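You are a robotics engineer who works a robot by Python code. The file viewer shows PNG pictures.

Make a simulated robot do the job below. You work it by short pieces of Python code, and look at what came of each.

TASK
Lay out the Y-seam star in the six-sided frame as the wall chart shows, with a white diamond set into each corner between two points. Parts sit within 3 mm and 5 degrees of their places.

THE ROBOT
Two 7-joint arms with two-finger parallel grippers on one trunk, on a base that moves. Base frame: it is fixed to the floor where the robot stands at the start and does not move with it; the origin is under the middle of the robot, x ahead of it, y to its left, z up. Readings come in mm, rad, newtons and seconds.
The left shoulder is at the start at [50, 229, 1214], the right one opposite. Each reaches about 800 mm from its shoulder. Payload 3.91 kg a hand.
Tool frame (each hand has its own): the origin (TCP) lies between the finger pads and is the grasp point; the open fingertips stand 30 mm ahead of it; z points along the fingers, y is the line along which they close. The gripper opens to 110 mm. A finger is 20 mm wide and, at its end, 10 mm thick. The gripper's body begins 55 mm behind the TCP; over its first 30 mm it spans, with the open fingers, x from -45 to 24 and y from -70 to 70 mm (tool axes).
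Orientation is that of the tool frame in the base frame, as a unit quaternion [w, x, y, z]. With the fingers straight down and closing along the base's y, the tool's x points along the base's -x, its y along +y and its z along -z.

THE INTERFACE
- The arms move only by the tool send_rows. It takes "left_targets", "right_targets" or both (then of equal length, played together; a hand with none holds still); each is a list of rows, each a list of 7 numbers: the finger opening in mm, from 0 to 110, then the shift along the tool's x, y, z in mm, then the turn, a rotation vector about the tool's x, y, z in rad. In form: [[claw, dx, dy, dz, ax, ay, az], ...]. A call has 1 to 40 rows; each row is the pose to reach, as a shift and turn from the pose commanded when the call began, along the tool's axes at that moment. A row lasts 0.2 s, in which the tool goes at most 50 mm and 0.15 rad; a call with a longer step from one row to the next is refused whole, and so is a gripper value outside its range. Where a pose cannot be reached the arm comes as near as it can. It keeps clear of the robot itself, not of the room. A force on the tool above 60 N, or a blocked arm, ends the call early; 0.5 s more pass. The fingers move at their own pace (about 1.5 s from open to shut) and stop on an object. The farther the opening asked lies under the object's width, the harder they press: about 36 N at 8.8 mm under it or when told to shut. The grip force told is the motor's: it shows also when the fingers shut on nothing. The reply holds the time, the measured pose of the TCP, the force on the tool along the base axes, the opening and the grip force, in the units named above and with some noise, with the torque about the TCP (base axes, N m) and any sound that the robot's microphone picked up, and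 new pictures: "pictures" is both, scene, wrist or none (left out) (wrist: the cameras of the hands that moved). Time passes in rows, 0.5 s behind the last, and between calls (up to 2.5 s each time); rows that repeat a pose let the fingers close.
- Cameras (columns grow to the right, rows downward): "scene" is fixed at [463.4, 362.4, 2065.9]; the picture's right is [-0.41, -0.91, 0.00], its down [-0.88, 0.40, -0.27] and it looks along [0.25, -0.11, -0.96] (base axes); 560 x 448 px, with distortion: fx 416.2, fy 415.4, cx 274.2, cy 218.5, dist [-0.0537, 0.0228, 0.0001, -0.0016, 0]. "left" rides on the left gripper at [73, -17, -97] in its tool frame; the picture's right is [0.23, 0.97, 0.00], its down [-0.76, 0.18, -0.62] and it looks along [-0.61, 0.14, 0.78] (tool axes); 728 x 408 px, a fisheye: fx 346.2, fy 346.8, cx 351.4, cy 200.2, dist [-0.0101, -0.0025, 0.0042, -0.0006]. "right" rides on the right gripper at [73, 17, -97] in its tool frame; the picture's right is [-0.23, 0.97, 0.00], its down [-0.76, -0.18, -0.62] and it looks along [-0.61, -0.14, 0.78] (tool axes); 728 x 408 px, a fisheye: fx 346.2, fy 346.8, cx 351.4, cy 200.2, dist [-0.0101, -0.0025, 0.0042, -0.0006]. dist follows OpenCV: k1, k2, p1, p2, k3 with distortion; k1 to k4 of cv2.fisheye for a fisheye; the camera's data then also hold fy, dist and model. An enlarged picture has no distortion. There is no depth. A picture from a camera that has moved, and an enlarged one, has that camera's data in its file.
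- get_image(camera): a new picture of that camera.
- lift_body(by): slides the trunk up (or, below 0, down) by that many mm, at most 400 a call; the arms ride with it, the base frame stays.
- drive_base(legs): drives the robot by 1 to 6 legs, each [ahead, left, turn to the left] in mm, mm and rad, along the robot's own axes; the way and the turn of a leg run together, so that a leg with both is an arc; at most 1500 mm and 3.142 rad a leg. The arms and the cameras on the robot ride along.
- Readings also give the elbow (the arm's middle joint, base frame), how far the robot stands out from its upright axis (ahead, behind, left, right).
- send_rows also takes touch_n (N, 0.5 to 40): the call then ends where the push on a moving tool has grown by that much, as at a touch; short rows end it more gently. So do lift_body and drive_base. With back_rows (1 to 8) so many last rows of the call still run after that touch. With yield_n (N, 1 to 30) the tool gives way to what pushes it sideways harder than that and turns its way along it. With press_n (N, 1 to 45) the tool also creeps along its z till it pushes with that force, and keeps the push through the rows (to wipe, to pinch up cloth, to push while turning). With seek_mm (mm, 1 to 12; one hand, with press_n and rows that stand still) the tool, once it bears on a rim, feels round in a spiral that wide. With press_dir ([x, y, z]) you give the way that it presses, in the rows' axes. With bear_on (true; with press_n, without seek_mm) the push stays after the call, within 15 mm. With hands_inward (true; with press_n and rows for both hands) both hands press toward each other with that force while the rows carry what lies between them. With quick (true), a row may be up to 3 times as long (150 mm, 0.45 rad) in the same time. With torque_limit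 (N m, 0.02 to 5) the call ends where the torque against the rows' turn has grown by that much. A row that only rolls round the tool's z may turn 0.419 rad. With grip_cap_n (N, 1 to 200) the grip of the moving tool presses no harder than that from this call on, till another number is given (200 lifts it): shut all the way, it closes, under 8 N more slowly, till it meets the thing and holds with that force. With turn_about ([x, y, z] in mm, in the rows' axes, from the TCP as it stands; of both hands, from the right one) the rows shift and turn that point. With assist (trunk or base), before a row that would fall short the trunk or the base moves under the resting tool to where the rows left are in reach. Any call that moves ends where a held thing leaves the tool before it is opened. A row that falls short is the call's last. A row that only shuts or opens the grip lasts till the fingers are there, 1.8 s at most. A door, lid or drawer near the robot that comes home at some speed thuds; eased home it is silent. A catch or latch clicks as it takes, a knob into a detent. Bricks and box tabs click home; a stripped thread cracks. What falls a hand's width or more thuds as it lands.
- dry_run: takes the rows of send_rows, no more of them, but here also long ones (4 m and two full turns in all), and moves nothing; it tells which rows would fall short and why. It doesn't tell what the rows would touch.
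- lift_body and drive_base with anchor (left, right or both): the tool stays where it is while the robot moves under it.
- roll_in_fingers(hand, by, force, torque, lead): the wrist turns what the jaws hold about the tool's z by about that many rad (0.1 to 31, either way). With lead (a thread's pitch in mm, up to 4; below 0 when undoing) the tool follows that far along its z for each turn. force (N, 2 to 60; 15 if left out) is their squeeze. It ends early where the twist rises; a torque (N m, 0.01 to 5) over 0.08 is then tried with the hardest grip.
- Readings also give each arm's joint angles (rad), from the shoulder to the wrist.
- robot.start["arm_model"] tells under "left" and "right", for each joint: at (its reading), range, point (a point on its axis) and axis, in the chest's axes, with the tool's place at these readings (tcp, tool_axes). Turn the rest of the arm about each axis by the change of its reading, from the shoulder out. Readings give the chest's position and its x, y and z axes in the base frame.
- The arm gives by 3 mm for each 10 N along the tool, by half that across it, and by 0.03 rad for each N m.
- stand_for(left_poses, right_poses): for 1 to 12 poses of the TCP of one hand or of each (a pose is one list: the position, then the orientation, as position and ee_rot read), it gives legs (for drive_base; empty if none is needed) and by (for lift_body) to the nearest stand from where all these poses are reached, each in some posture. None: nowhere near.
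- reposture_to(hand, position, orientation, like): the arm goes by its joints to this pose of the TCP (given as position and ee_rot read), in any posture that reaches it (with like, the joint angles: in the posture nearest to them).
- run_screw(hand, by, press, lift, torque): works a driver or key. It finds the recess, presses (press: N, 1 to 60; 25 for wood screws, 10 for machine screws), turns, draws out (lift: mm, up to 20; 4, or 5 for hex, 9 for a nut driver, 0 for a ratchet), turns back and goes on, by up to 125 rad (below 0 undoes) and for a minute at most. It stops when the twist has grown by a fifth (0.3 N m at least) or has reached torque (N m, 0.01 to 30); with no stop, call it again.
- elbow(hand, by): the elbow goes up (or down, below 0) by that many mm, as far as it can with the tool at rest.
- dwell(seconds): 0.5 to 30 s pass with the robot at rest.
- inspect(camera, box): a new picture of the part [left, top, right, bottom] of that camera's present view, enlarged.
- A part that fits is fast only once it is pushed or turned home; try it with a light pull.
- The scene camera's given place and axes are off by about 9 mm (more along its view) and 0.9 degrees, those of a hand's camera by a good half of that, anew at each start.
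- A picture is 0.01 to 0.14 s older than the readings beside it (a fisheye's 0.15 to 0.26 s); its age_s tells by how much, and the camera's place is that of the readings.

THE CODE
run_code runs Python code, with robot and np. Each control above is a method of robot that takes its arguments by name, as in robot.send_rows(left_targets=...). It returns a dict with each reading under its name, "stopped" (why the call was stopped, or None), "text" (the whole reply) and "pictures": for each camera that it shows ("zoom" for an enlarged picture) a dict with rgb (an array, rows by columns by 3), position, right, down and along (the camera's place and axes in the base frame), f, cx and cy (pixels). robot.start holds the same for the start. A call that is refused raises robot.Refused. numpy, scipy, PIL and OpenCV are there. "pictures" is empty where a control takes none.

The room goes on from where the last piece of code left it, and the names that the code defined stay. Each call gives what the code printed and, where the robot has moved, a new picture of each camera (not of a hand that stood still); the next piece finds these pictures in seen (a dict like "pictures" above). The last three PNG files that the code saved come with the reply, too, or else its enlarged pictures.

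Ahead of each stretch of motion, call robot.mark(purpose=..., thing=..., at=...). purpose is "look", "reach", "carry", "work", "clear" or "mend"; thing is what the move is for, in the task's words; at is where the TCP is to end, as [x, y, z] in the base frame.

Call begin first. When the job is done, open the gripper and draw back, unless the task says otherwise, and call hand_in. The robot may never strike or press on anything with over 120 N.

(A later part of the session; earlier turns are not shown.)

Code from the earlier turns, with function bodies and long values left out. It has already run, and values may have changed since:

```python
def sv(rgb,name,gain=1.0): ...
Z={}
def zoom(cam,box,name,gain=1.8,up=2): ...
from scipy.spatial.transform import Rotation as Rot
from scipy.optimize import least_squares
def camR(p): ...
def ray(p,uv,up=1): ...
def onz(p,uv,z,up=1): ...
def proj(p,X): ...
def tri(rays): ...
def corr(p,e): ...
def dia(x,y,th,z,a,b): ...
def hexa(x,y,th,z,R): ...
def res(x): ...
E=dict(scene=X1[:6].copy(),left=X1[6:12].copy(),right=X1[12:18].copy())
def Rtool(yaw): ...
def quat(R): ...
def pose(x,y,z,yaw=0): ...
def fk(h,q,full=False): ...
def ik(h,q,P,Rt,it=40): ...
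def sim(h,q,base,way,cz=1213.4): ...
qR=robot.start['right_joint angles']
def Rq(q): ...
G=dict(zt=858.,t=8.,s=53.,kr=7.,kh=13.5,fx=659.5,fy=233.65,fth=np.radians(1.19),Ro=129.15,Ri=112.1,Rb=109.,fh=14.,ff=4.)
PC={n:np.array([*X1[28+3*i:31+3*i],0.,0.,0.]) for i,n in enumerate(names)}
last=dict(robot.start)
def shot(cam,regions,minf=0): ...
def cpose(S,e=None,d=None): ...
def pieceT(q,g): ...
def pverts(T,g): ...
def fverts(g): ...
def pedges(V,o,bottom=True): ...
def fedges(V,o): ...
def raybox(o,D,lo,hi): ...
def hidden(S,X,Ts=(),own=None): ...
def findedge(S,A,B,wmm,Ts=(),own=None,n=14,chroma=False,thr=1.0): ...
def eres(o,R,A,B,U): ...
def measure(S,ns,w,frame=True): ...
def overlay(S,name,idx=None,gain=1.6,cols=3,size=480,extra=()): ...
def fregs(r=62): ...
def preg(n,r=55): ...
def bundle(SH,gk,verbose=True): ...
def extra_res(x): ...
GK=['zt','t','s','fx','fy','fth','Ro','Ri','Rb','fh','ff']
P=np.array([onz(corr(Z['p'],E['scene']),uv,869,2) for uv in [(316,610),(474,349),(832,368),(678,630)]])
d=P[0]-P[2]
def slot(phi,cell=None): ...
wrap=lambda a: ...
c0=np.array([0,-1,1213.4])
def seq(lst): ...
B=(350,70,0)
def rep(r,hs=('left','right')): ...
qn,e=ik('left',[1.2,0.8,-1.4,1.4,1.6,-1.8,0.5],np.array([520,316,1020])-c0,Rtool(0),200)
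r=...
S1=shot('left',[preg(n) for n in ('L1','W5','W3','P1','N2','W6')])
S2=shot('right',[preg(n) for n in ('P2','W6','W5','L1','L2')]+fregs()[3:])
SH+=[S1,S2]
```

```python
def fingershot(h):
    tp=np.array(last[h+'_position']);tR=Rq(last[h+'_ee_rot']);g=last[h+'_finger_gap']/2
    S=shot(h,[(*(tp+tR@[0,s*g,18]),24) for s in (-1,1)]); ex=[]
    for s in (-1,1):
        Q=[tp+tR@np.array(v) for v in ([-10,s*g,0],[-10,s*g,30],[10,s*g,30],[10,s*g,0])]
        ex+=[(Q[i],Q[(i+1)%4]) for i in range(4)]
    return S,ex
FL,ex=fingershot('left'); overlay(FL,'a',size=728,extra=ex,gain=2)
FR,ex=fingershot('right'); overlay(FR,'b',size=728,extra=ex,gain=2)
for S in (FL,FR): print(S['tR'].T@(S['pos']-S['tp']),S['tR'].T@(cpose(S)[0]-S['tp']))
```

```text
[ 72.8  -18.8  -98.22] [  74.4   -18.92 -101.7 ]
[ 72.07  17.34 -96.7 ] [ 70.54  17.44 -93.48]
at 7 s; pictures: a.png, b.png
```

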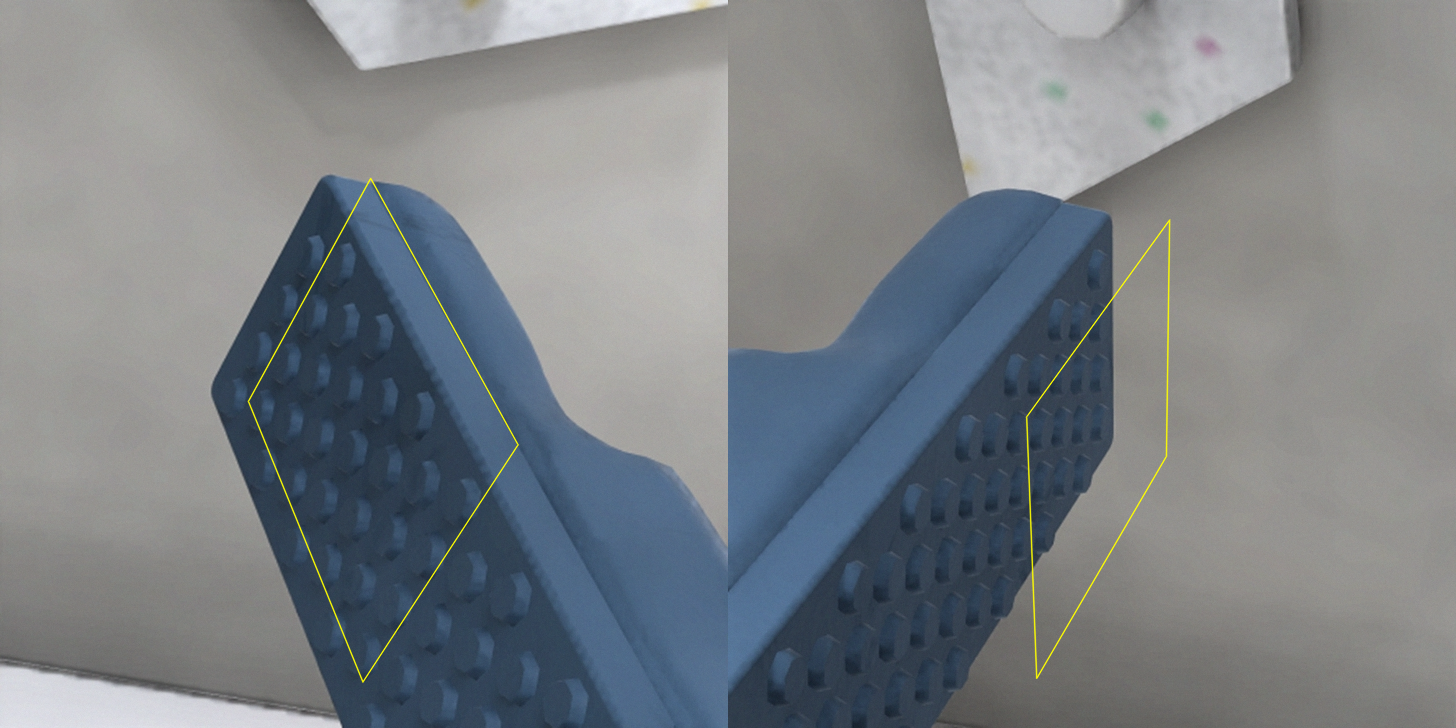

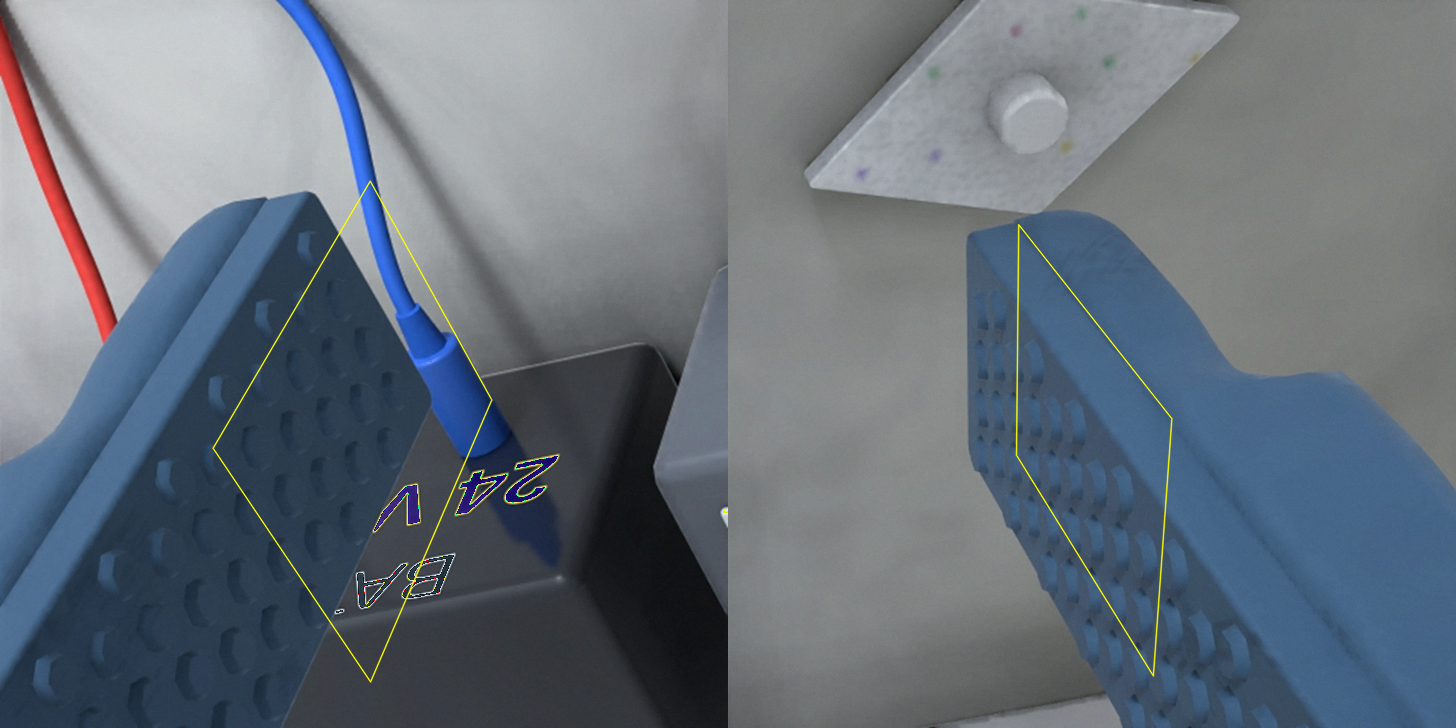

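```python
for i in range(3):
    for h in ('left','right'):
        r_=robot.get_image(camera=h); p=r_['pictures'][h]; print(h,p['position'],np.round(p['right'],4).tolist(),np.round(p['along'],4).tolist(),r_['text'])
print(r_.keys())
for S in SH+[FL,FR]: print(S['cam'],S['pos'],[p['position'] for p in S['zs']][:2])
print(r['text'])
```

```text
left [ 792.7  366.8 1118. ] [-0.2279, 0.9736, -0.0038] [0.6079, 0.1393, -0.7816] taken
right [ 687.8   35.5 1245.2] [0.2254, 0.9742, 0.0002] [0.606, -0.14, -0.783] taken
left [ 792.7  366.8 1118. ] [-0.2279, 0.9736, -0.0038] [0.6079, 0.1393, -0.7816] taken
right [ 687.8   35.5 1245.2] [0.2254, 0.9742, 0.0002] [0.606, -0.14, -0.783] taken
left [ 792.7  366.8 1118. ] [-0.2279, 0.9736, -0.0038] [0.6079, 0.1393, -0.7816] taken
right [ 687.8   35.5 1245.2] [0.2254, 0.9742, 0.0002] [0.606, -0.14, -0.783] taken
dict_keys(['stopped', 'text', 'taken', 'pictures'])
scene [ 463.4  362.4 2065.9] [array([ 463.4,  362.4, 2065.9]), array([ 463.4,  362.4, 2065.9])]
left [ 373.7  350.5 1290.4] [array([ 373.7,  350.5, 1290.4]), array([ 373.7,  350.5, 1290.4])]
right [ 341.5  -33.  1245.3] [array([ 341.5,  -33. , 1245.3]), array([ 341.5,  -33. , 1245.3])]
left [ 792.7  366.8 1118. ] [array([ 792.7,  366.8, 1118. ]), array([ 792.7,  366.8, 1118. ])]
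right [ 687.8   35.5 1245.2] [array([ 687.8,   35.5, 1245.2]), array([ 687.8,   35.5, 1245.2])]
left [ 792.7  366.8 1118. ] [array([ 792.7,  366.8, 1118. ]), array([ 792.7,  366.8, 1118. ])]
right [ 687.8   35.5 1245.2] [array([ 687.8,   35.5, 1245.2]), array([ 687.8,   35.5, 1245.2])]
time: 6.8
left_position: [865.3, 385.4, 1019.6]
left_ee_rot: [-0.001, 0.0, 1.0, -0.001]
left_force: [-0.2, -1.1, -0.7]
left_torque: [0.02, 0.03, 0.04]
left_finger_gap: 109.9
left_grasp_force: 0.0
left_joint angles: [1.354, 0.888, -1.258, 1.477, 1.422, -1.698, 0.559]
left_elbow: [604.3, 525.4, 1173.2]
right_position: [759.9, 18.3, 1148.5]
right_ee_rot: [0.0, -0.001, 1.0, 0.0]
right_force: [0.6, 0.2, 0.0]
right_torque: [-0.02, 0.04, 0.0]
right_finger_gap: 110.0
right_grasp_force: 0.0
right_joint angles: [1.597, 0.363, -1.199, 1.74, -1.477, 1.943, -1.744]
right_elbow: [694.9, -255.8, 1225.6]
trunk travel left (down, up): [-433.0, 70.0]
robot x, y, heading: [347.5, 64.6, -0.003]
stands out: [567.0, 295.0, 525.0, 385.0]
chest position: [344.7, 65.8, 1212.3]
chest axes: [[1.0, 0.0023, -0.0004], [-0.0023, 1.0, 0.0], [0.0004, 0.0, 1.0]]
at 7 s; pictures: none, as the robot has not moved
```

```python
def nomR(h):
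    s=1 if h=='left' else -1
    al=np.array([-0.6072,s*0.1418,0.7818]); al/=np.linalg.norm(al); rt=np.array([s*0.1418,0.6072,0]); rt/=np.linalg.norm(rt)
    return np.stack([rt,np.cross(al,rt),al],1)
FO={'left':[(FL['zs'][0],(327,172),10,55),(FL['zs'][0],(209,388),-10,55),(FL['zs'][1],(385,212),10,-55),(FL['zs'][1],(386,442),-10,-55)],
    'right':[(FR['zs'][0],(313,190),10,-55),(FR['zs'][0],(434,404),-10,-55),(FR['zs'][1],(239,232),10,55),(FR['zs'][1],(241,462),-10,55)]}
CT={}
def fitfing(h,b=None):
    Rc=nomR(h)@Rot.from_rotvec(E[h][3:]).as_matrix()
    def f(x):
        r=[]
        for p,uv,a,g in FO[h]:
            c=Rc.T@(np.array([a*x[3],g+np.sign(g)*(x[4] if b is None else b),30])-x[:3]); r+=list(c[:2]/c[2]*p['f']+[p['cx'],p['cy']]-uv)
        return r+[x[4]*.1]
    s=least_squares(f,[73,0,-97,1,0]); print(h,b,s.x,s.fun); return s.x[:3]
for h in FO:
    for b in (0,0.8,0.4): CT[h]=fitfing(h,b)
    print(' bundle',np.array([73,-17 if h=='left' else 17,-97])+nomR(h)@E[h][:3])
```

```text
left 0 [  73.54  -15.43 -101.12    0.96    0.  ] [-1.38 -0.79  1.59  0.34 -0.17  0.05  0.07  0.48  0.  ]
left 0.8 [  74.61  -15.65 -103.02    0.97    0.  ] [-1.38 -0.79  1.59  0.34 -0.17  0.05  0.07  0.48  0.  ]
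left 0.4 [  74.07  -15.54 -102.07    0.97    0.  ] [-1.38 -0.79  1.59  0.34 -0.17  0.05  0.07  0.48  0.  ]
 bundle [  74.6   -17.13 -100.49]
right 0 [ 70.01  21.47 -92.58   0.98   0.  ] [-1.61  0.15  2.02  1.3  -0.17  0.73 -0.11 -2.36  0.  ]
right 0.8 [ 71.03  21.78 -94.36   1.     0.  ] [-1.61  0.15  2.02  1.3  -0.17  0.73 -0.11 -2.36  0.  ]
right 0.4 [ 70.52  21.63 -93.47   0.99   0.  ] [-1.61  0.15  2.02  1.3  -0.17  0.73 -0.11 -2.36  0.  ]
 bundle [ 71.47  17.1  -93.79]
at 7 s; pictures: none, as the robot has not moved
```

```python
def toolpose(S):
    h=S['cam']; o,R=cpose(S); Rc=nomR(h)@Rot.from_rotvec(E[h][3:]).as_matrix(); tR=R@Rc.T; return o-tR@CT[h],tR
def hidden(S,X,Ts=(),own=None):
    o,R=cpose(S); m=np.zeros(len(X),bool)
    if 'tp' in S:
        tp,tR=toolpose(S); ot=tR.T@(o-tp); D=(X-o)@tR; g=S['gap']/2
        for lo,hi in (([-11,g-1,-60],[11,g+13,31]),([-11,-g-13,-60],[11,-g+1,31]),([-12,g-1,-60],[12,g+18,3]),([-12,-g-18,-60],[12,-g+1,3]),([-200,-85,-130],[20,85,-51])): m|=raybox(ot,D,lo,hi)
    for T in Ts:
        ot=T[1].T@(o-T[0]); D=(X-o)@T[1]
        m|=raybox(ot,D,[-7.5,-7.5,0],[7.5,7.5,G['kh']+1])
        if T is not own:
            M=np.array([[.5,.866,0],[-.5,.866,0],[0,0,1]]); w=G['s']*.433+.2
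            m|=raybox(M@ot,D@M.T,[-w,-w,-G['t']],[w,w,-.3])
    return m
def bundle(SH,gk,verbose=True):
    ns=sorted({ob[0] for S in SH for ob in S['obs']}-{'F'}); cams=['scene','left','right']; ng=len(gk)
    x0=np.r_[np.concatenate([E[c] for c in cams]),[G[k] for k in gk],np.concatenate([PC[n][:3] for n in ns]),np.concatenate([S['d'] for S in SH])]
    o2=18+ng+3*len(ns)
    def f(x):
        g=dict(G); g.update(zip(gk,x[18:18+ng])); V={'F':fverts(g)}
        for i,n in enumerate(ns): V[n]=pverts(pieceT(np.r_[x[18+ng+3*i:21+ng+3*i],PC[n][3:]],g),g)
        r=[]; pr=[]
        for k,S in enumerate(SH):
            ci=cams.index(S['cam']); d=x[o2+6*k:o2+6*k+6]; o,R=cpose(S,x[6*ci:6*ci+6],d)
            for n,i,j,U in S['obs']:
                sg=0.12+np.linalg.norm(V[n][i]-o)*0.00015; e=eres(o,R,V[n][i],V[n][j],U)/sg
                r.append(np.sign(e)*np.sqrt(np.log1p(e*e))*np.sqrt(3/max(len(U),6)))
            pr.append(d/np.array([1,1,1,.002,.002,.002])*(20 if ci==0 else 1))
        pr+= [x[:6]/[5,5,9,.009,.009,.009],x[9:12]/.005,x[15:18]/.005]
        for h,o_ in (('left',6),('right',12)): pr.append((np.array([73,-17 if h=='left' else 17,-97])+nomR(h)@x[o_:o_+3]-CT[h])/.7)
        return np.concatenate(r+pr)
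    s=least_squares(f,x0,x_scale='jac',max_nfev=20); x=s.x; sd=np.sqrt(np.diag(np.linalg.pinv(s.jac.T@s.jac)))
    for i,c in enumerate(cams): E[c]=x[6*i:6*i+6].copy()
    G.update(zip(gk,x[18:18+ng]))
    for i,n in enumerate(ns): PC[n][:3]=x[18+ng+3*i:21+ng+3*i]
    for k,S in enumerate(SH): S['d']=x[o2+6*k:o2+6*k+6].copy()
    if verbose:
        print('cost',round(s.cost,1),'edges',sum(len(S['obs']) for S in SH))
        for i,c in enumerate(cams): print(c,E[c][:3],np.degrees(E[c][3:]),'sd',sd[6*i:6*i+3],np.degrees(sd[6*i+3:6*i+6]))
        print({k:(round(float(G[k]),3),round(float(sd[18+i]),2)) for i,k in enumerate(gk)})
bundle(SH,GK)
for h in FO: CT[h]=fitfing(h,0.4)
def yawof(R): return np.degrees(np.arctan2(-R[0,1],R[1,1]))
def readpose(h): return np.array(last[h+'_position'],float),Rq(last[h+'_ee_rot'])
def ease(t,t0,T): return .5-.5*np.cos(np.pi*np.clip((t-t0)/T,0,1))
def mkrows(cur,segs,rot=None,gap=(32,32,0,1)):
    # segs: (t0,T,world shift); rot: (t0,T,target R); gap: (g0,g1,t0,T)
    p0,R0=cur; Tend=max([a+b for a,b,_ in segs]+([rot[0]+rot[1]] if rot else [])); n=int(np.ceil(Tend/.2-1e-6)); rows=[]
    rv=Rot.from_matrix(R0.T@rot[2]).as_rotvec() if rot else np.zeros(3)
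    for t in np.linspace(0,Tend,n+1)[1:]:
        d=sum(np.array(v,float)*ease(t,a,b) for a,b,v in segs)
        g=gap[1] if t>gap[2] else gap[0]
        rows.append([float(g),*map(float,R0.T@d),*map(float,rv*(ease(t,rot[0],rot[1]) if rot else 0))])
    return rows
def arc(cur,P,R,ztop,gap,v=140):
    p0,R0=cur; P=np.array(P,float); up=max(ztop-p0[2],0); zt=p0[2]+up; dn=zt-P[2]; dxy=np.r_[P[:2]-p0[:2],0]
    ang=np.linalg.norm(Rot.from_matrix(R0.T@R).as_rotvec()); Tl=max(np.linalg.norm(dxy)/v,ang/.45,.8)
    Tu=max(.8,up/100); t1=0 if up<3 else Tu*np.arccos(1-2*min(min(30,up*.7)/up,1))/np.pi; Td=max(.8,abs(dn)/90)
    segs=[(t1,Tl,dxy),(max(t1+Tl-.35-(Td-.8)*.8,0),Td,[0,0,-dn])]+([(0,Tu,[0,0,up])] if up>0 else [])
    return mkrows(cur,segs,(t1,Tl,R),gap)
def send(h,rows,**k):
    r=robot.send_rows(**{h+'_targets':rows},**k); rep(r,(h,)); return r
cur=toolpose(S1); print(cur[0],yawof(cur[1]),np.degrees(cur[1][:2,2]),PC['L1'])
ztop=G['zt']+G['t']
P=[*PC['L1'][:2],ztop+30+24]
rows=mkrows(cur,[(0,1.0,np.r_[P[:2]-cur[0][:2],0]),(0,1.4,[0,0,P[2]-cur[0][2]])],(0,1.0,Rtool(0)),(32,32,0,1))
robot.mark(purpose='reach',thing='lime diamond',at=[P[0],P[1],ztop+32.5])
r=send('left',rows)
S3=shot('left',[preg(n) for n in ('L1','W5','W3')]); S3['ns']=['L1','W5','W3']; S3['fr']=False
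print(S3['tR'].T@(S3['pos']-S3['tp']))
```

```text
cost 33.1 edges 137
scene [-0.84 -1.75  1.92] [ 0.25 -0.63  0.59] sd [2.39 2.74 2.08] [0.13 0.11 0.12]
left [ 2.03  2.63 -4.14] [ 0.25  0.62 -0.28] sd [0.65 0.64 0.63] [0.1  0.11 0.12]
right [ 4.65 -1.06  3.43] [ 0.16 -0.5  -0.02] sd [0.65 0.64 0.64] [0.11 0.11 0.12]
{'zt': (859.79, 1.13), 't': (6.622, 0.12), 's': (53.863, 0.14), 'fx': (659.591, 0.84), 'fy': (238.948, 0.78), 'fth': (0.022, 0.0), 'Ro': (129.333, 0.29), 'Ri': (111.837, 0.28), 'Rb': (110.451, 0.25), 'fh': (13.033, 0.25), 'ff': (4.204, 0.25)}
left 0.4 [  73.83  -15.57 -102.2     0.97    0.  ] [-1.53 -0.16  1.48  0.93  0.14 -0.6   0.02 -0.14  0.  ]
right 0.4 [ 70.66  21.56 -93.41   0.99   0.  ] [-1.7  -0.49  1.86  0.76  0.11  1.38 -0.14 -1.76  0.  ]
[ 865.21  384.77 1019.7 ] 0.11640796710005513 [-0.01 -0.12] [889.72 387.37  -0.2    0.     0.     0.  ]
t 8.5 stopped None base [347.9, 64.7, -0.003] out [590.0, 295.0, 502.0, 386.0] chest [344.8, 65.9, 1212.3]
  left [889.8, 387.8, 920.1] yaw 0.23 lean [-0.11 -0.23] F [0.0, 0.2, 0.4] gap 31.4 0.0 q [1.203, 0.791, -1.295, 1.281, 1.325, -1.504, 0.463] el [612.6, 505.0, 1135.5]
   left joints allow a turn about the tool's z of [3.491, -2.618]
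[ 72.76 -17.1  -97.99]
at 9 s; pictures: scene, left, 099_zoom.png, 100_zoom.png, 101_zoom.png
```

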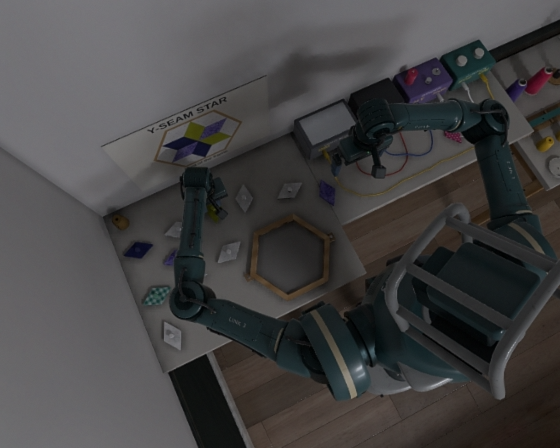

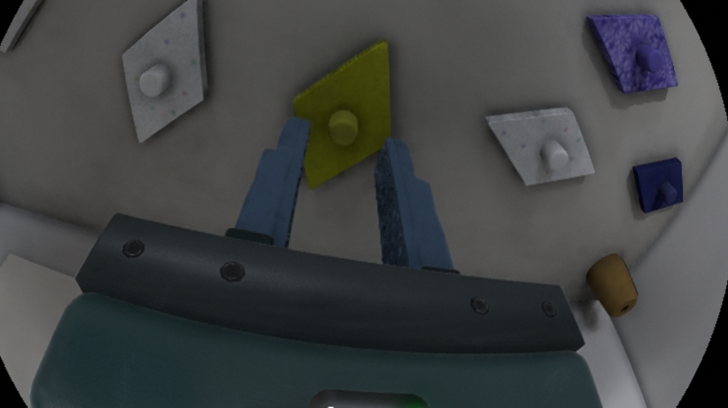

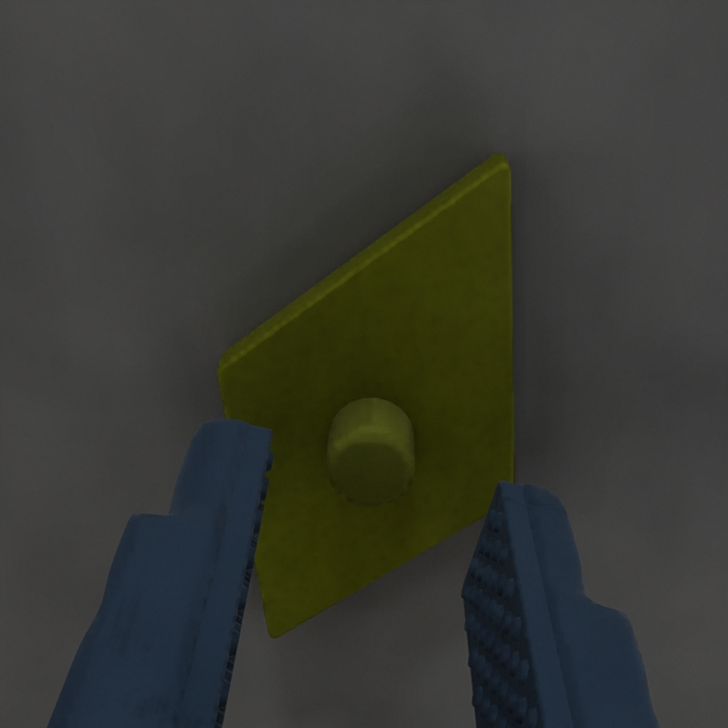

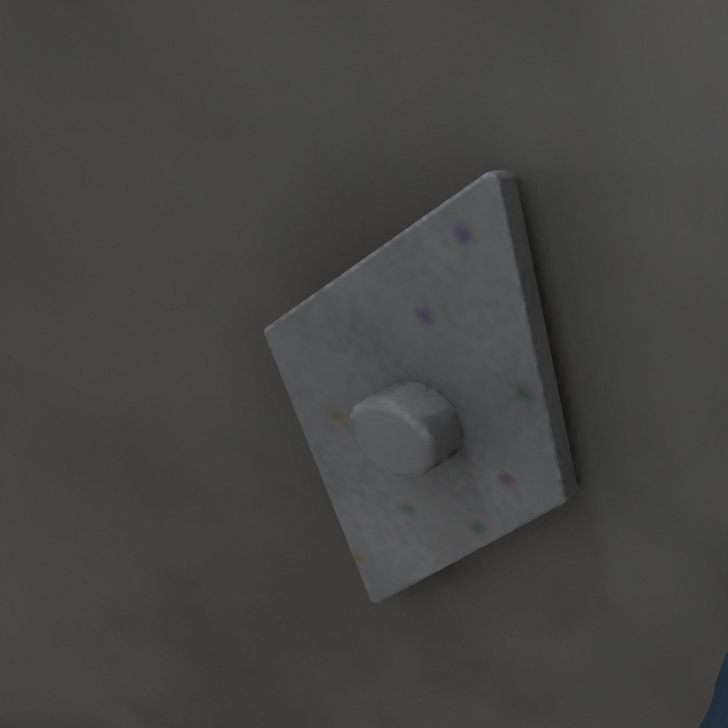

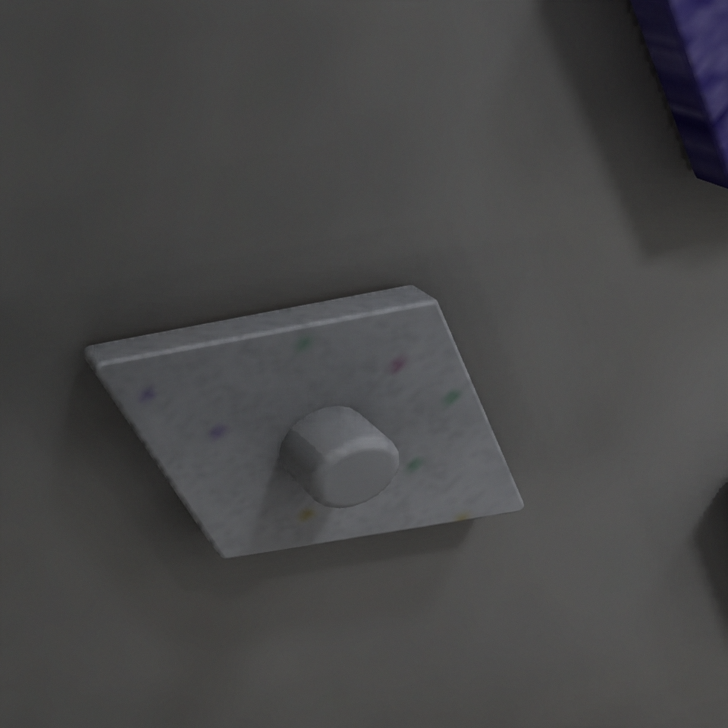

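```python
SH.append(S3)
for w in (3,0.8):
    measure(S3,S3['ns'],w,False); bundle(SH,GK,w<1)
pz=[p for p in S3['zs'] if abs(proj(p,[*PC['L1'][:2],866])[0][0]-370)<100][0]
FO['left']+=[(pz,(272,429),10,-15.7),(pz,(500,481),10,15.7),(pz,(464,580),-10,15.7)]
CT['left']=fitfing('left')
cur=toolpose(S3); print(cur[0],yawof(cur[1]),np.degrees(cur[1][:2,2]),PC['L1'],G['zt']+G['t'])
def knobex(T):
    a=np.linspace(0,2*np.pi,25); ex=[]
    for z in (0,G['kh']):
        Q=np.c_[G['kr']*np.cos(a),G['kr']*np.sin(a),np.full(25,z)]@T[1].T+T[0]; ex+=[(Q[i],Q[i+1]) for i in range(0,24,2)]
    return ex
overlay(S3,'a',size=620,gain=2,extra=sum([knobex(pieceT(PC[n],G)) for n in S3['ns']],[]))
for S in SH: print(S['cam'],S['d'][:3],np.degrees(S['d'][3:]), (toolpose(S)[0]-S['tp']) if 'tp' in S else '')
```

```text
cost 35.5 edges 149
scene [-0.82 -1.73  2.44] [ 0.25 -0.62  0.59] sd [2.36 2.73 1.87] [0.13 0.11 0.11]
left [ 1.89  2.8  -4.08] [ 0.25  0.62 -0.26] sd [0.64 0.63 0.63] [0.1  0.1  0.11]
right [ 4.64 -1.11  3.35] [ 0.15 -0.5  -0.02] sd [0.64 0.64 0.63] [0.11 0.11 0.12]
{'zt': (860.282, 0.96), 't': (6.603, 0.11), 's': (53.826, 0.12), 'fx': (659.47, 0.76), 'fy': (238.857, 0.72), 'fth': (0.022, 0.0), 'Ro': (129.23, 0.25), 'Ri': (111.745, 0.25), 'Rb': (110.364, 0.22), 'fh': (12.992, 0.24), 'ff': (4.168, 0.25)}
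left None [  74.68  -15.75 -103.87    0.97    1.08] [-2.11 -0.33  1.96 -0.99 -0.06 -0.15 -0.11 -1.59  0.88  0.43  0.43 -1.38 -0.48  7.26  0.11]
[891.25 388.28 918.66] 0.17601054827095708 [-0.13 -0.16] [889.38 387.13  -0.2    0.     0.     0.  ] 866.8858600324247
scene [-0. -0.  0.] [ 0. -0.  0.] 
left [ 0.08  0.75 -0.21] [-0.01 -0.04 -0.06] [ 1.24  0.92 -0.89]
right [0.46 0.47 0.45] [ 0.04 -0.09 -0.  ] [ 2.16  1.65 -0.02]
left [ 0.59 -0.84  0.23] [ 0.06  0.14 -0.02] [ 0.6  -0.68 -1.31]
right [-1.15 -0.15 -0.92] [-0.01  0.01  0.  ] [-0.25 -0.85  0.47]
left [-0.05 -0.05  0.58] [-0.01  0.    0.03] [ 1.45  0.48 -1.44]
at 9 s; pictures: a.png
```

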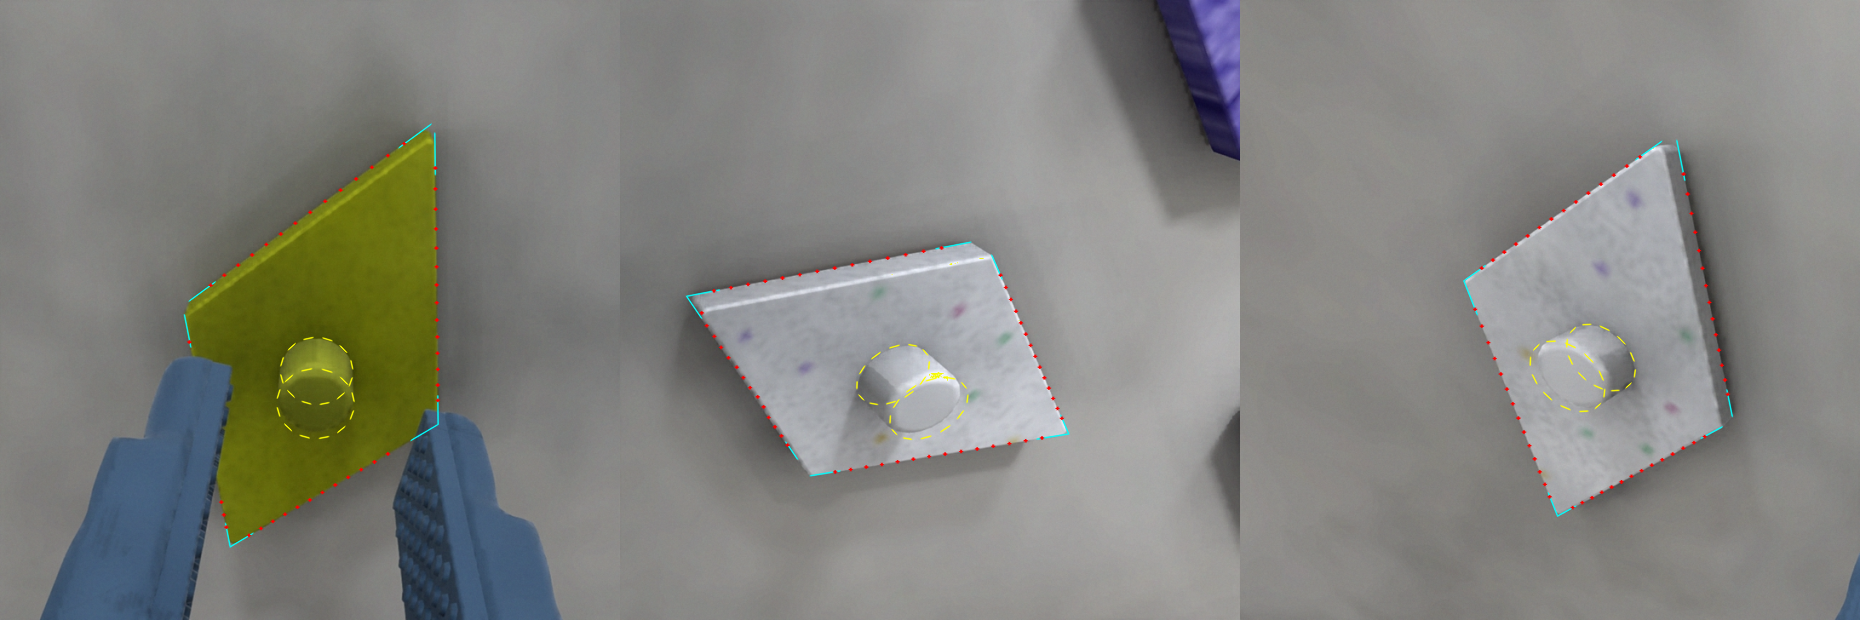

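```python
G['kh']=12.
FO['left'][-1]=(pz,(464,587),-10,15.7)
fitfing('left'); CT['left']=fitfing('left',0.8); CT['right']=fitfing('right',0.8)
def rob(e,n): return np.sign(e)*np.sqrt(np.log1p(e*e))*np.sqrt(3/max(n,6))
def locate(S,ns,frame,free={},ws=(3,1.2,0.6),dsd=(1.5,1.5,1.5,.002,.002,.003),pr=True):
    # fits the shot's pose and the poses of the pieces in free (name: prior sd)
    fn=list(free); q0={n:PC[n].copy() for n in fn}
    for w in ws:
        measure(S,ns,w,frame)
        def f(x):
            o,R=cpose(S,None,x[:6]); V={'F':fverts(G)}
            for n in ns: V[n]=pverts(pieceT(x[6+6*fn.index(n):12+6*fn.index(n)] if n in fn else PC[n],G),G)
            r=[rob(eres(o,R,V[n][i],V[n][j],U)/(0.1+np.linalg.norm(V[n][i]-o)*0.0002)/max(1,w),len(U))*max(1,w) for n,i,j,U in S['obs']]
            return np.concatenate(r+[x[:6]/dsd]+[(x[6+6*i:12+6*i]-q0[n])/free[n] for i,n in enumerate(fn)])
        s=least_squares(f,np.concatenate([S['d']]+[PC[n] for n in fn]),x_scale='jac',max_nfev=30)
        S['d']=s.x[:6].copy()
        for i,n in enumerate(fn): PC[n]=s.x[6+6*i:12+6*i].copy()
    sd=np.sqrt(np.diag(np.linalg.pinv(s.jac.T@s.jac)))
    if pr:
        print(' locate cost %.1f edges %d'%(s.cost,len(S['obs'])),'d',S['d'][:3],np.degrees(S['d'][3:]))
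        if 'tp' in S:
            tp,tR=toolpose(S); print(' tool',tp,'yaw %.2f'%yawof(tR),'lean',np.degrees(tR[:2,2]),'minus reading',tp-S['tp'])
        for i,n in enumerate(fn): print(' ',n,PC[n][:2],'th %.2f'%(np.degrees(PC[n][2])%180),'dz %.2f'%PC[n][3],'tilt',np.degrees(PC[n][4:]),'sd',sd[6+6*i:8+6*i],[len(o[3]) for o in S['obs'] if o[0]==n])
def inhand(S,n):
    tp,tR=toolpose(S); T=pieceT(PC[n],G); H=(tR.T@(T[0]-tp),tR.T@T[1])
    print('  in hand',H[0],'ang %.2f'%np.degrees(np.arctan2(H[1][1,0],H[1][0,0])),'tilt',np.degrees(H[1][:2,2])); return H
def setpiece(n,cur,H):
    P=cur[0]+cur[1]@H[0]; R=cur[1]@H[1]; z=R[:,2]; ax=np.cross([0,0,1],z); ax=ax/max(np.linalg.norm(ax),1e-9)*np.arccos(min(z[2],1))
    R2=Rot.from_rotvec(ax).as_matrix().T@R; PC[n]=np.array([P[0],P[1],np.arctan2(R2[1,0],R2[0,0]),P[2]-G['zt']-G['t'],ax[0],ax[1]])
NAME=dict(L='lime diamond',N='navy diamond',P='purple diamond',W='white diamond')
def grip(h,n,cur,R=None,clear=2.0):
    T=pieceT(PC[n],G); P=T[0]+T[1][:,2]*(30+clear); d=P-cur[0]
    rows=mkrows(cur,[(0,.5,[d[0],d[1],0]),(0,.8,[0,0,d[2]])],(0,.5,R) if R is not None else None,(32,32,0,1))
    rows.append([0.]+rows[-1][1:])
    robot.mark(purpose='reach',thing=NAME[n[0]],at=[float(v) for v in P])
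    return send(h,rows,grip_cap_n=20)
cur=toolpose(S3); print(cur[0])
r=grip('left','L1',cur)
S=shot('left',[preg(n) for n in ('L1','W5','W3')])
ONT=np.array([2,2,.05,.3,.005,.005])
print(PC['L1'],np.degrees(PC['L1'][2])%180)
locate(S,['L1','W5','W3'],False,{'L1':ONT}); H=inhand(S,'L1')
overlay(S,'a',size=620,gain=2)
```

```text
left None [  74.85  -15.78 -104.05    0.98    1.17] [-1.8  -0.21  1.55  0.44 -0.1  -0.11 -0.15 -0.16  0.5   0.37  0.92 -1.25 -0.24  1.03  0.12]
left 0.8 [  74.33  -15.68 -103.12    0.97    0.  ] [-1.47 -0.14  1.86  0.51 -0.16 -0.13 -0.2  -0.17  2.38  0.78 -0.69 -1.61 -1.75  0.73  0.  ]
right 0.8 [ 71.17  21.71 -94.3    1.     0.  ] [-1.7  -0.45  1.88  0.79  0.1   1.35 -0.15 -1.8   0.  ]
[890.9  388.21 919.41]
t 10.8 stopped None base [347.9, 64.7, -0.003] out [588.0, 295.0, 499.0, 386.0] chest [344.8, 65.9, 1212.3]
  left [887.6, 385.5, 901.6] yaw 0.23 lean [-0.11 -0.23] F [-0.8, -0.4, 1.1] gap 12.8 18.0 q [1.168, 0.78, -1.3, 1.267, 1.309, -1.47, 0.463] el [613.4, 499.8, 1126.6]
   left joints allow a turn about the tool's z of [3.491, -2.618]
[889.38 387.13  -0.2    0.     0.     0.  ] 168.6132818912456
 locate cost 3.0 edges 11 d [ 0.45 -0.3   1.71] [0.   0.01 0.09]
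 tool [889.12 386.05 899.02] yaw 0.22 lean [-0.16 -0.18] minus reading [ 1.52  0.55 -2.58]
  L1 [889.34 385.83] th 168.61 dz -0.03 tilt [-0.01  0.02] sd [0.13 0.15] [3, 12, 14]
  in hand [-0.3  -0.12 32.17] ang -168.39 tilt [ 0.14 -0.17]
at 11 s; pictures: scene, left, a.png
```

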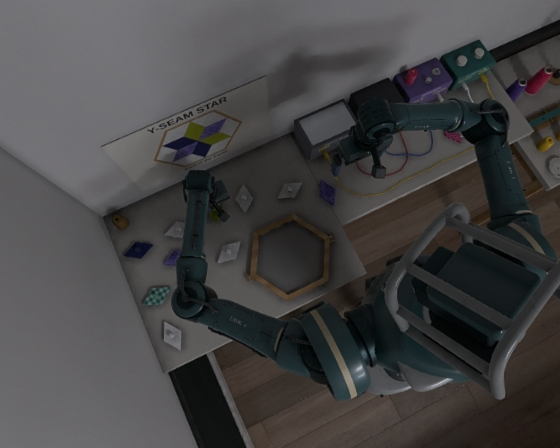

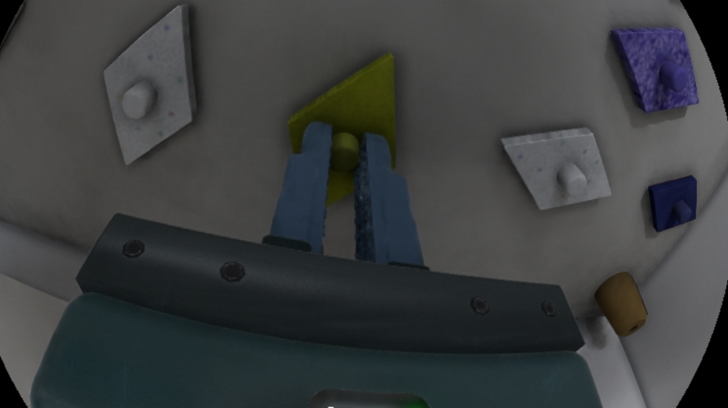

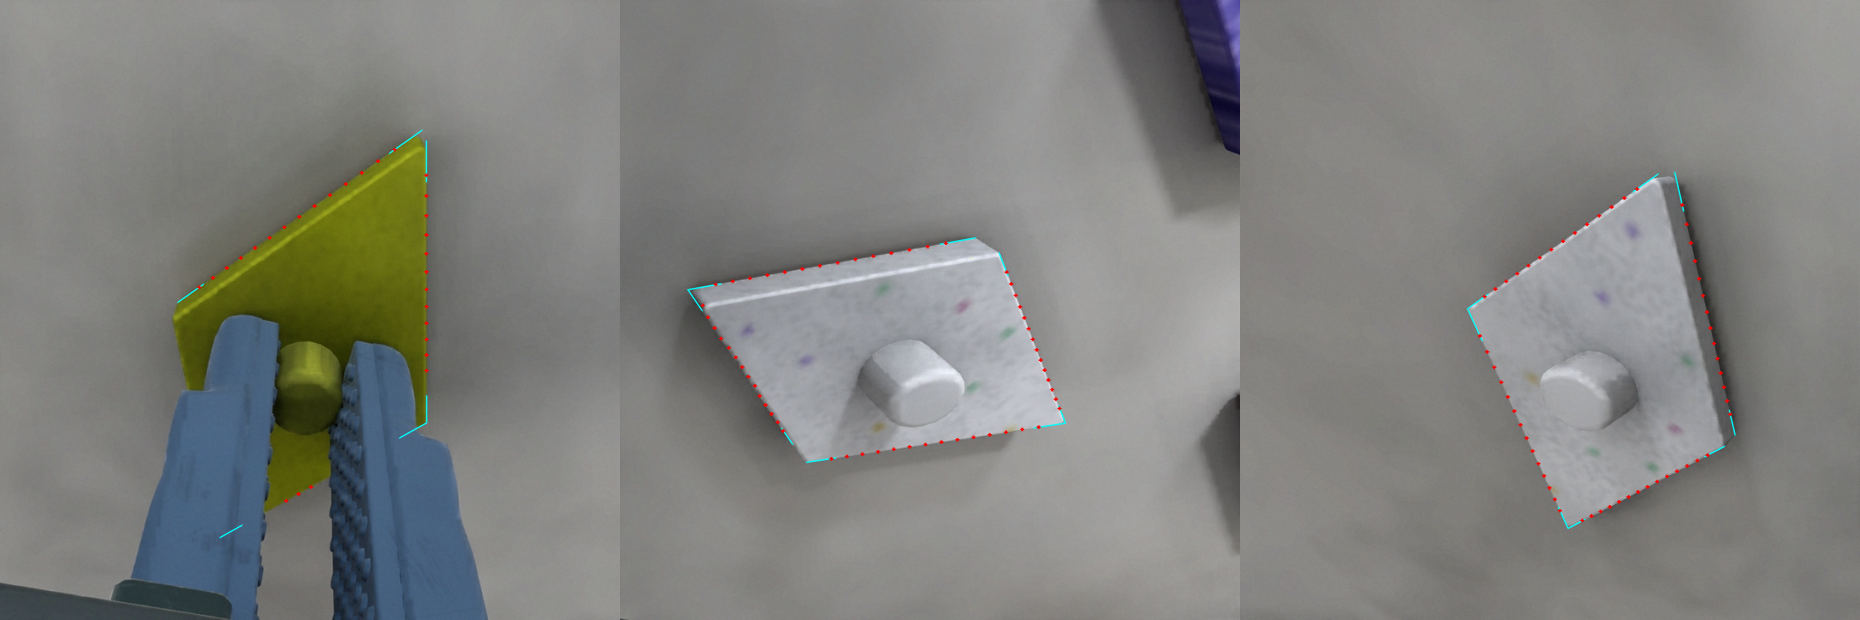

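```python
DZ=6.0
def toolfor(n,phi,H,dz,off=(0,0,0),th=None):
    s=slot(phi)+off; t0=np.degrees(PC[n][2]); t=t0+wrap(s[2]-t0) if th is None else th
    R=Rot.from_euler('z',t,degrees=True).as_matrix()@H[1].T
    return np.array([s[0],s[1],G['zt']+G['t']+dz])-R@H[0],R
placed={}
HELD=np.array([1.5,1.5,.03,1.5,.012,.012])
def near(n,k=3,lim=170):
    c=[m for m in PC if m!=n and m!='L2' and np.linalg.norm(PC[m][:2]-PC[n][:2])<lim]+(['L2'] if 'L2' in placed and n!='L2' and np.linalg.norm(PC['L2'][:2]-PC[n][:2])<lim else [])
    return sorted(c,key=lambda m:np.linalg.norm(PC[m][:2]-PC[n][:2]))[:k]
def lookheld(h,n,phi,H,name='a',d0=None):
    s=slot(phi); cur=readpose(h); setpiece(n,cur,H)
    S=shot(h,[preg(n,50)]+fregs(60)+[(G['fx'],G['fy'],873,60)]); S['z0']=min(range(len(S['zs'])),key=lambda i:np.linalg.norm(proj(S['zs'][i],pieceT(PC[n],G)[0])[0]-364))
    ns=[n]+list(placed)
    setpiece(n,toolpose(S),H); locate(S,ns,True,{n:HELD*[3,3,1,3,1,1]},ws=(2.5,1.2),pr=False)
    setpiece(n,toolpose(S),H); locate(S,ns,True,{n:HELD*[.5,.5,1,.2,1,1]},ws=(1.,.5))
    H2=inhand(S,n); print(' ERR to slot',PC[n][:2]-s[:2],'ang %.2f'%wrap(np.degrees(PC[n][2])-s[2]),'above rest %.2f'%(PC[n][3]-DZ))
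    return S,H2
def carry(h,n,phi,H,cur,dz=19,th=None,up=46):
    P,R=toolfor(n,phi,H,dz,th=th); rows=arc(cur,P,R,G['zt']+G['t']+32+up,(0,0,0,1)); print('aim',P,'yaw %.2f'%yawof(R),len(rows),'rows')
    d=robot.dry_run(**{h+'_targets':rows}); print(d['text'])
    if 'would fall short' in d['text']: return None
    robot.mark(purpose='carry',thing=NAME[n[0]],at=[float(P[0]),float(P[1]),float(P[2]-dz+DZ)])
    return send(h,rows)
r=carry('left','L1',0,H,toolpose(S))
if r:
    S,H2=lookheld('left','L1',0,H); overlay(S,'a',cols=4,size=470,gain=1.8)
```

```text
aim [706.98 240.08 918.05] yaw 12.88 13 rows
every row is in reach
t 13.8 stopped None base [347.9, 64.7, -0.003] out [458.0, 295.0, 514.0, 385.0] chest [344.8, 65.9, 1212.0]
  left [704.2, 240.7, 918.7] yaw 12.63 lean [0.1  0.13] F [-0.2, -0.5, -0.1] gap 12.8 17.9 q [1.068, 0.857, -1.368, 2.129, 1.196, -1.583, 1.456] el [584.0, 520.4, 1111.7]
   left joints allow a turn about the tool's z of [4.538, -1.571]
 locate cost 0.5 edges 12 d [ 0.01 -0.13  0.15] [ 0.01  0.02 -0.03]
 tool [706.44 240.82 917.65] yaw 12.60 lean [ 0.22 -0.03] minus reading [ 2.24  0.12 -1.05]
  L1 [706.88 240.77] th 0.96 dz 18.61 tilt [ 0.16 -0.37] sd [0.17 0.17] [3, 12, 14]
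  in hand [-0.31 -0.11 32.16] ang -168.35 tilt [ 0.19 -0.15]
 ERR to slot [-0.37  0.86] ang -0.31 above rest 12.61
at 14 s; pictures: scene, left, a.png
```

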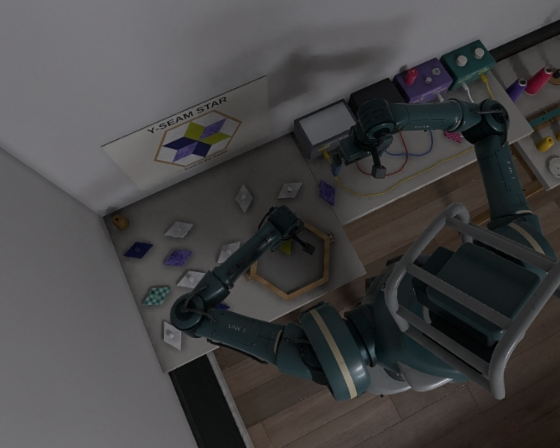

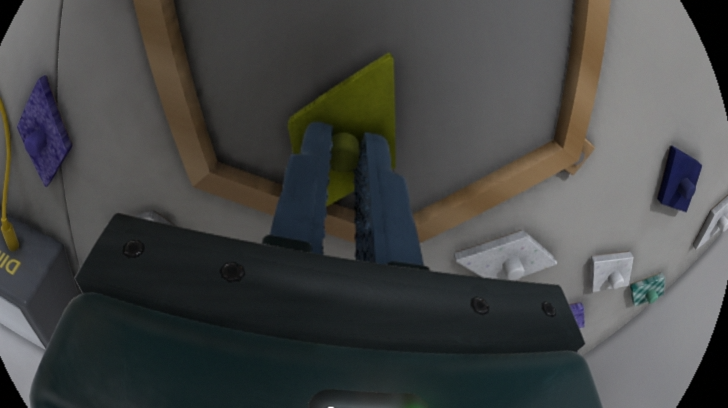

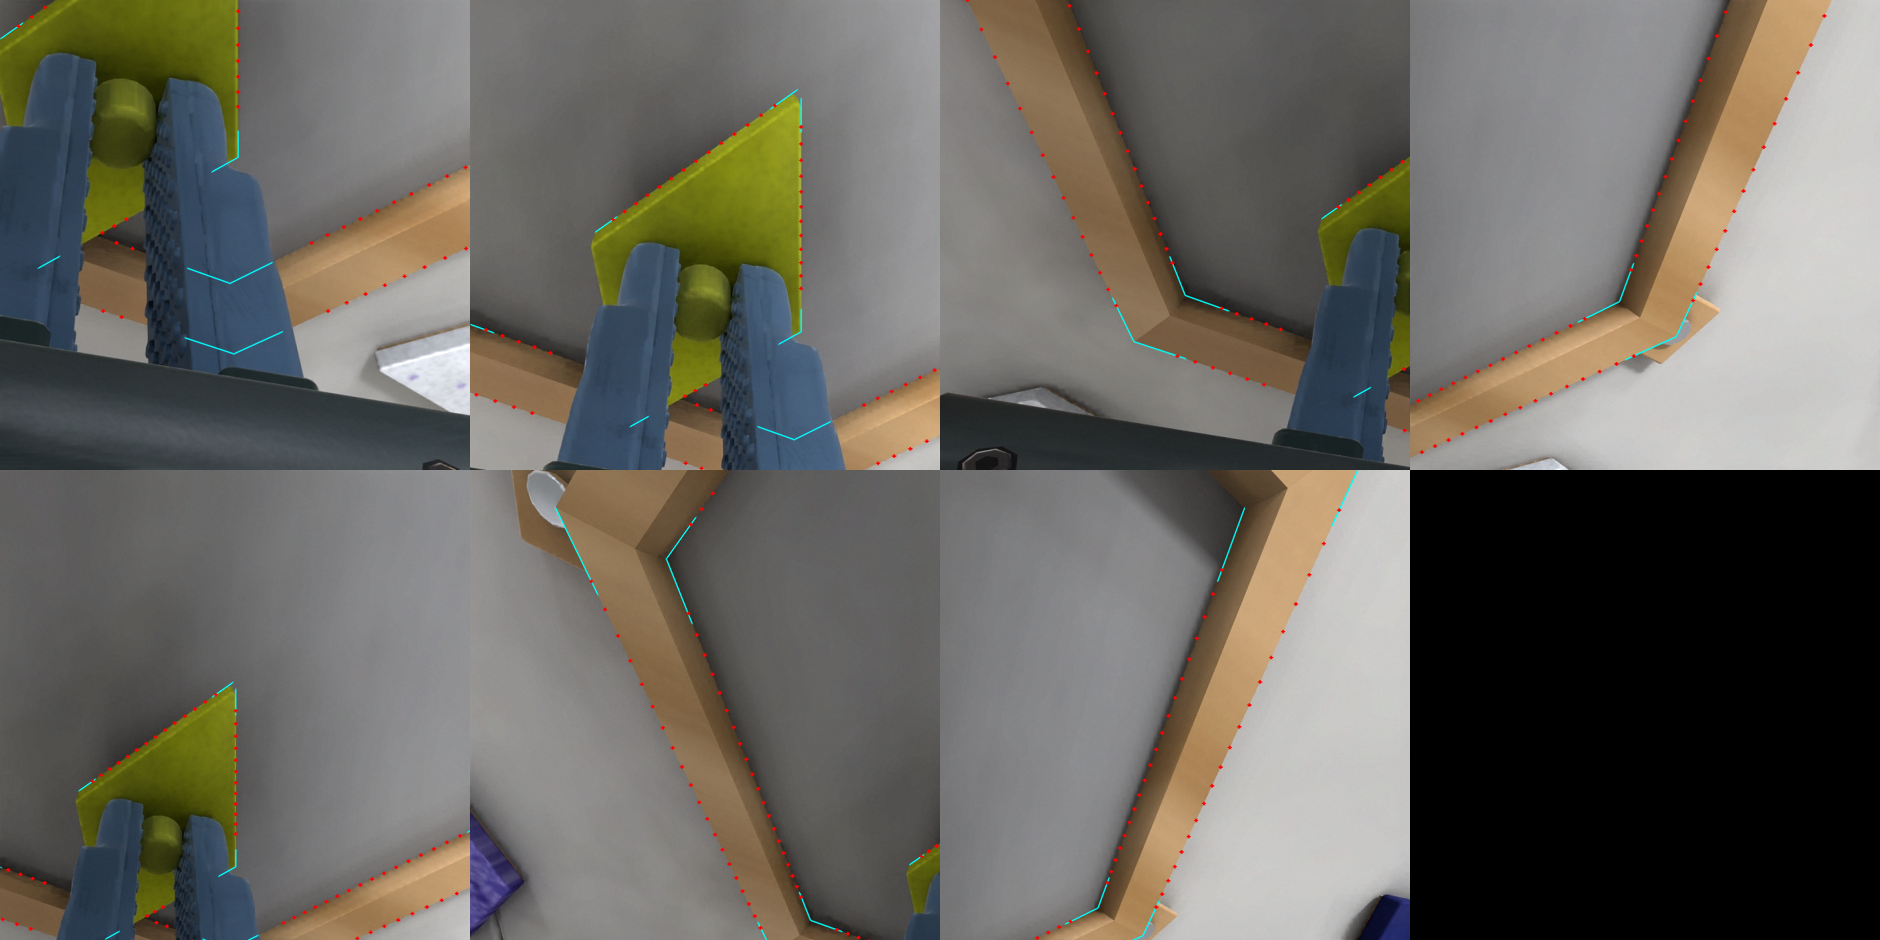

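```python
def lower(h,n,phi,H,cur,dz=DZ+.3,off=(0,0,0),touch=4,T=None):
    P,R=toolfor(n,phi,H,dz,off); d=P-cur[0]; T=T or (1.0 if abs(d[2])>4 else .4)
    rows=mkrows(cur,[(0,.4,[d[0],d[1],0]),(0,T,[0,0,d[2]])],(0,.4,R),(0,0,0,1)); print('aim',P,'yaw %.2f'%yawof(R),'shift',d)
    robot.mark(purpose='carry',thing=NAME[n[0]],at=[float(v) for v in P])
    return send(h,rows,touch_n=touch)
r=lower('left','L1',0,H2,toolpose(S))
S,H3=lookheld('left','L1',0,H2); overlay(S,'a',idx=[S['z0']],size=728,gain=1.8)
```

```text
aim [707.01 240.05 905.35] yaw 12.91 shift [  0.57  -0.77 -12.3 ]
t 15.0 stopped None base [347.9, 64.7, -0.003] out [458.0, 295.0, 512.0, 386.0] chest [344.8, 65.9, 1212.1]
  left [705.5, 239.9, 906.7] yaw 12.97 lean [ 0.01 -0.11] F [-0.5, 0.7, 2.3] gap 12.8 18.1 q [1.047, 0.848, -1.379, 2.105, 1.176, -1.564, 1.449] el [584.4, 516.9, 1104.2]
   left joints allow a turn about the tool's z of [4.538, -1.571]
 locate cost 0.8 edges 12 d [ 0.57  0.22 -0.85] [-0.01  0.03  0.01]
 tool [707.42 240.51 907.19] yaw 12.95 lean [-0.29 -0.13] minus reading [1.92 0.61 0.49]
  L1 [707.55 240.41] th 1.31 dz 8.17 tilt [0.09 0.06] sd [0.17 0.16] [3, 12, 14]
  in hand [-0.28 -0.09 32.14] ang -168.36 tilt [ 0.27 -0.17]
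 ERR to slot [0.3 0.5] ang 0.05 above rest 2.17
at 15 s; pictures: scene, left, a.png
```

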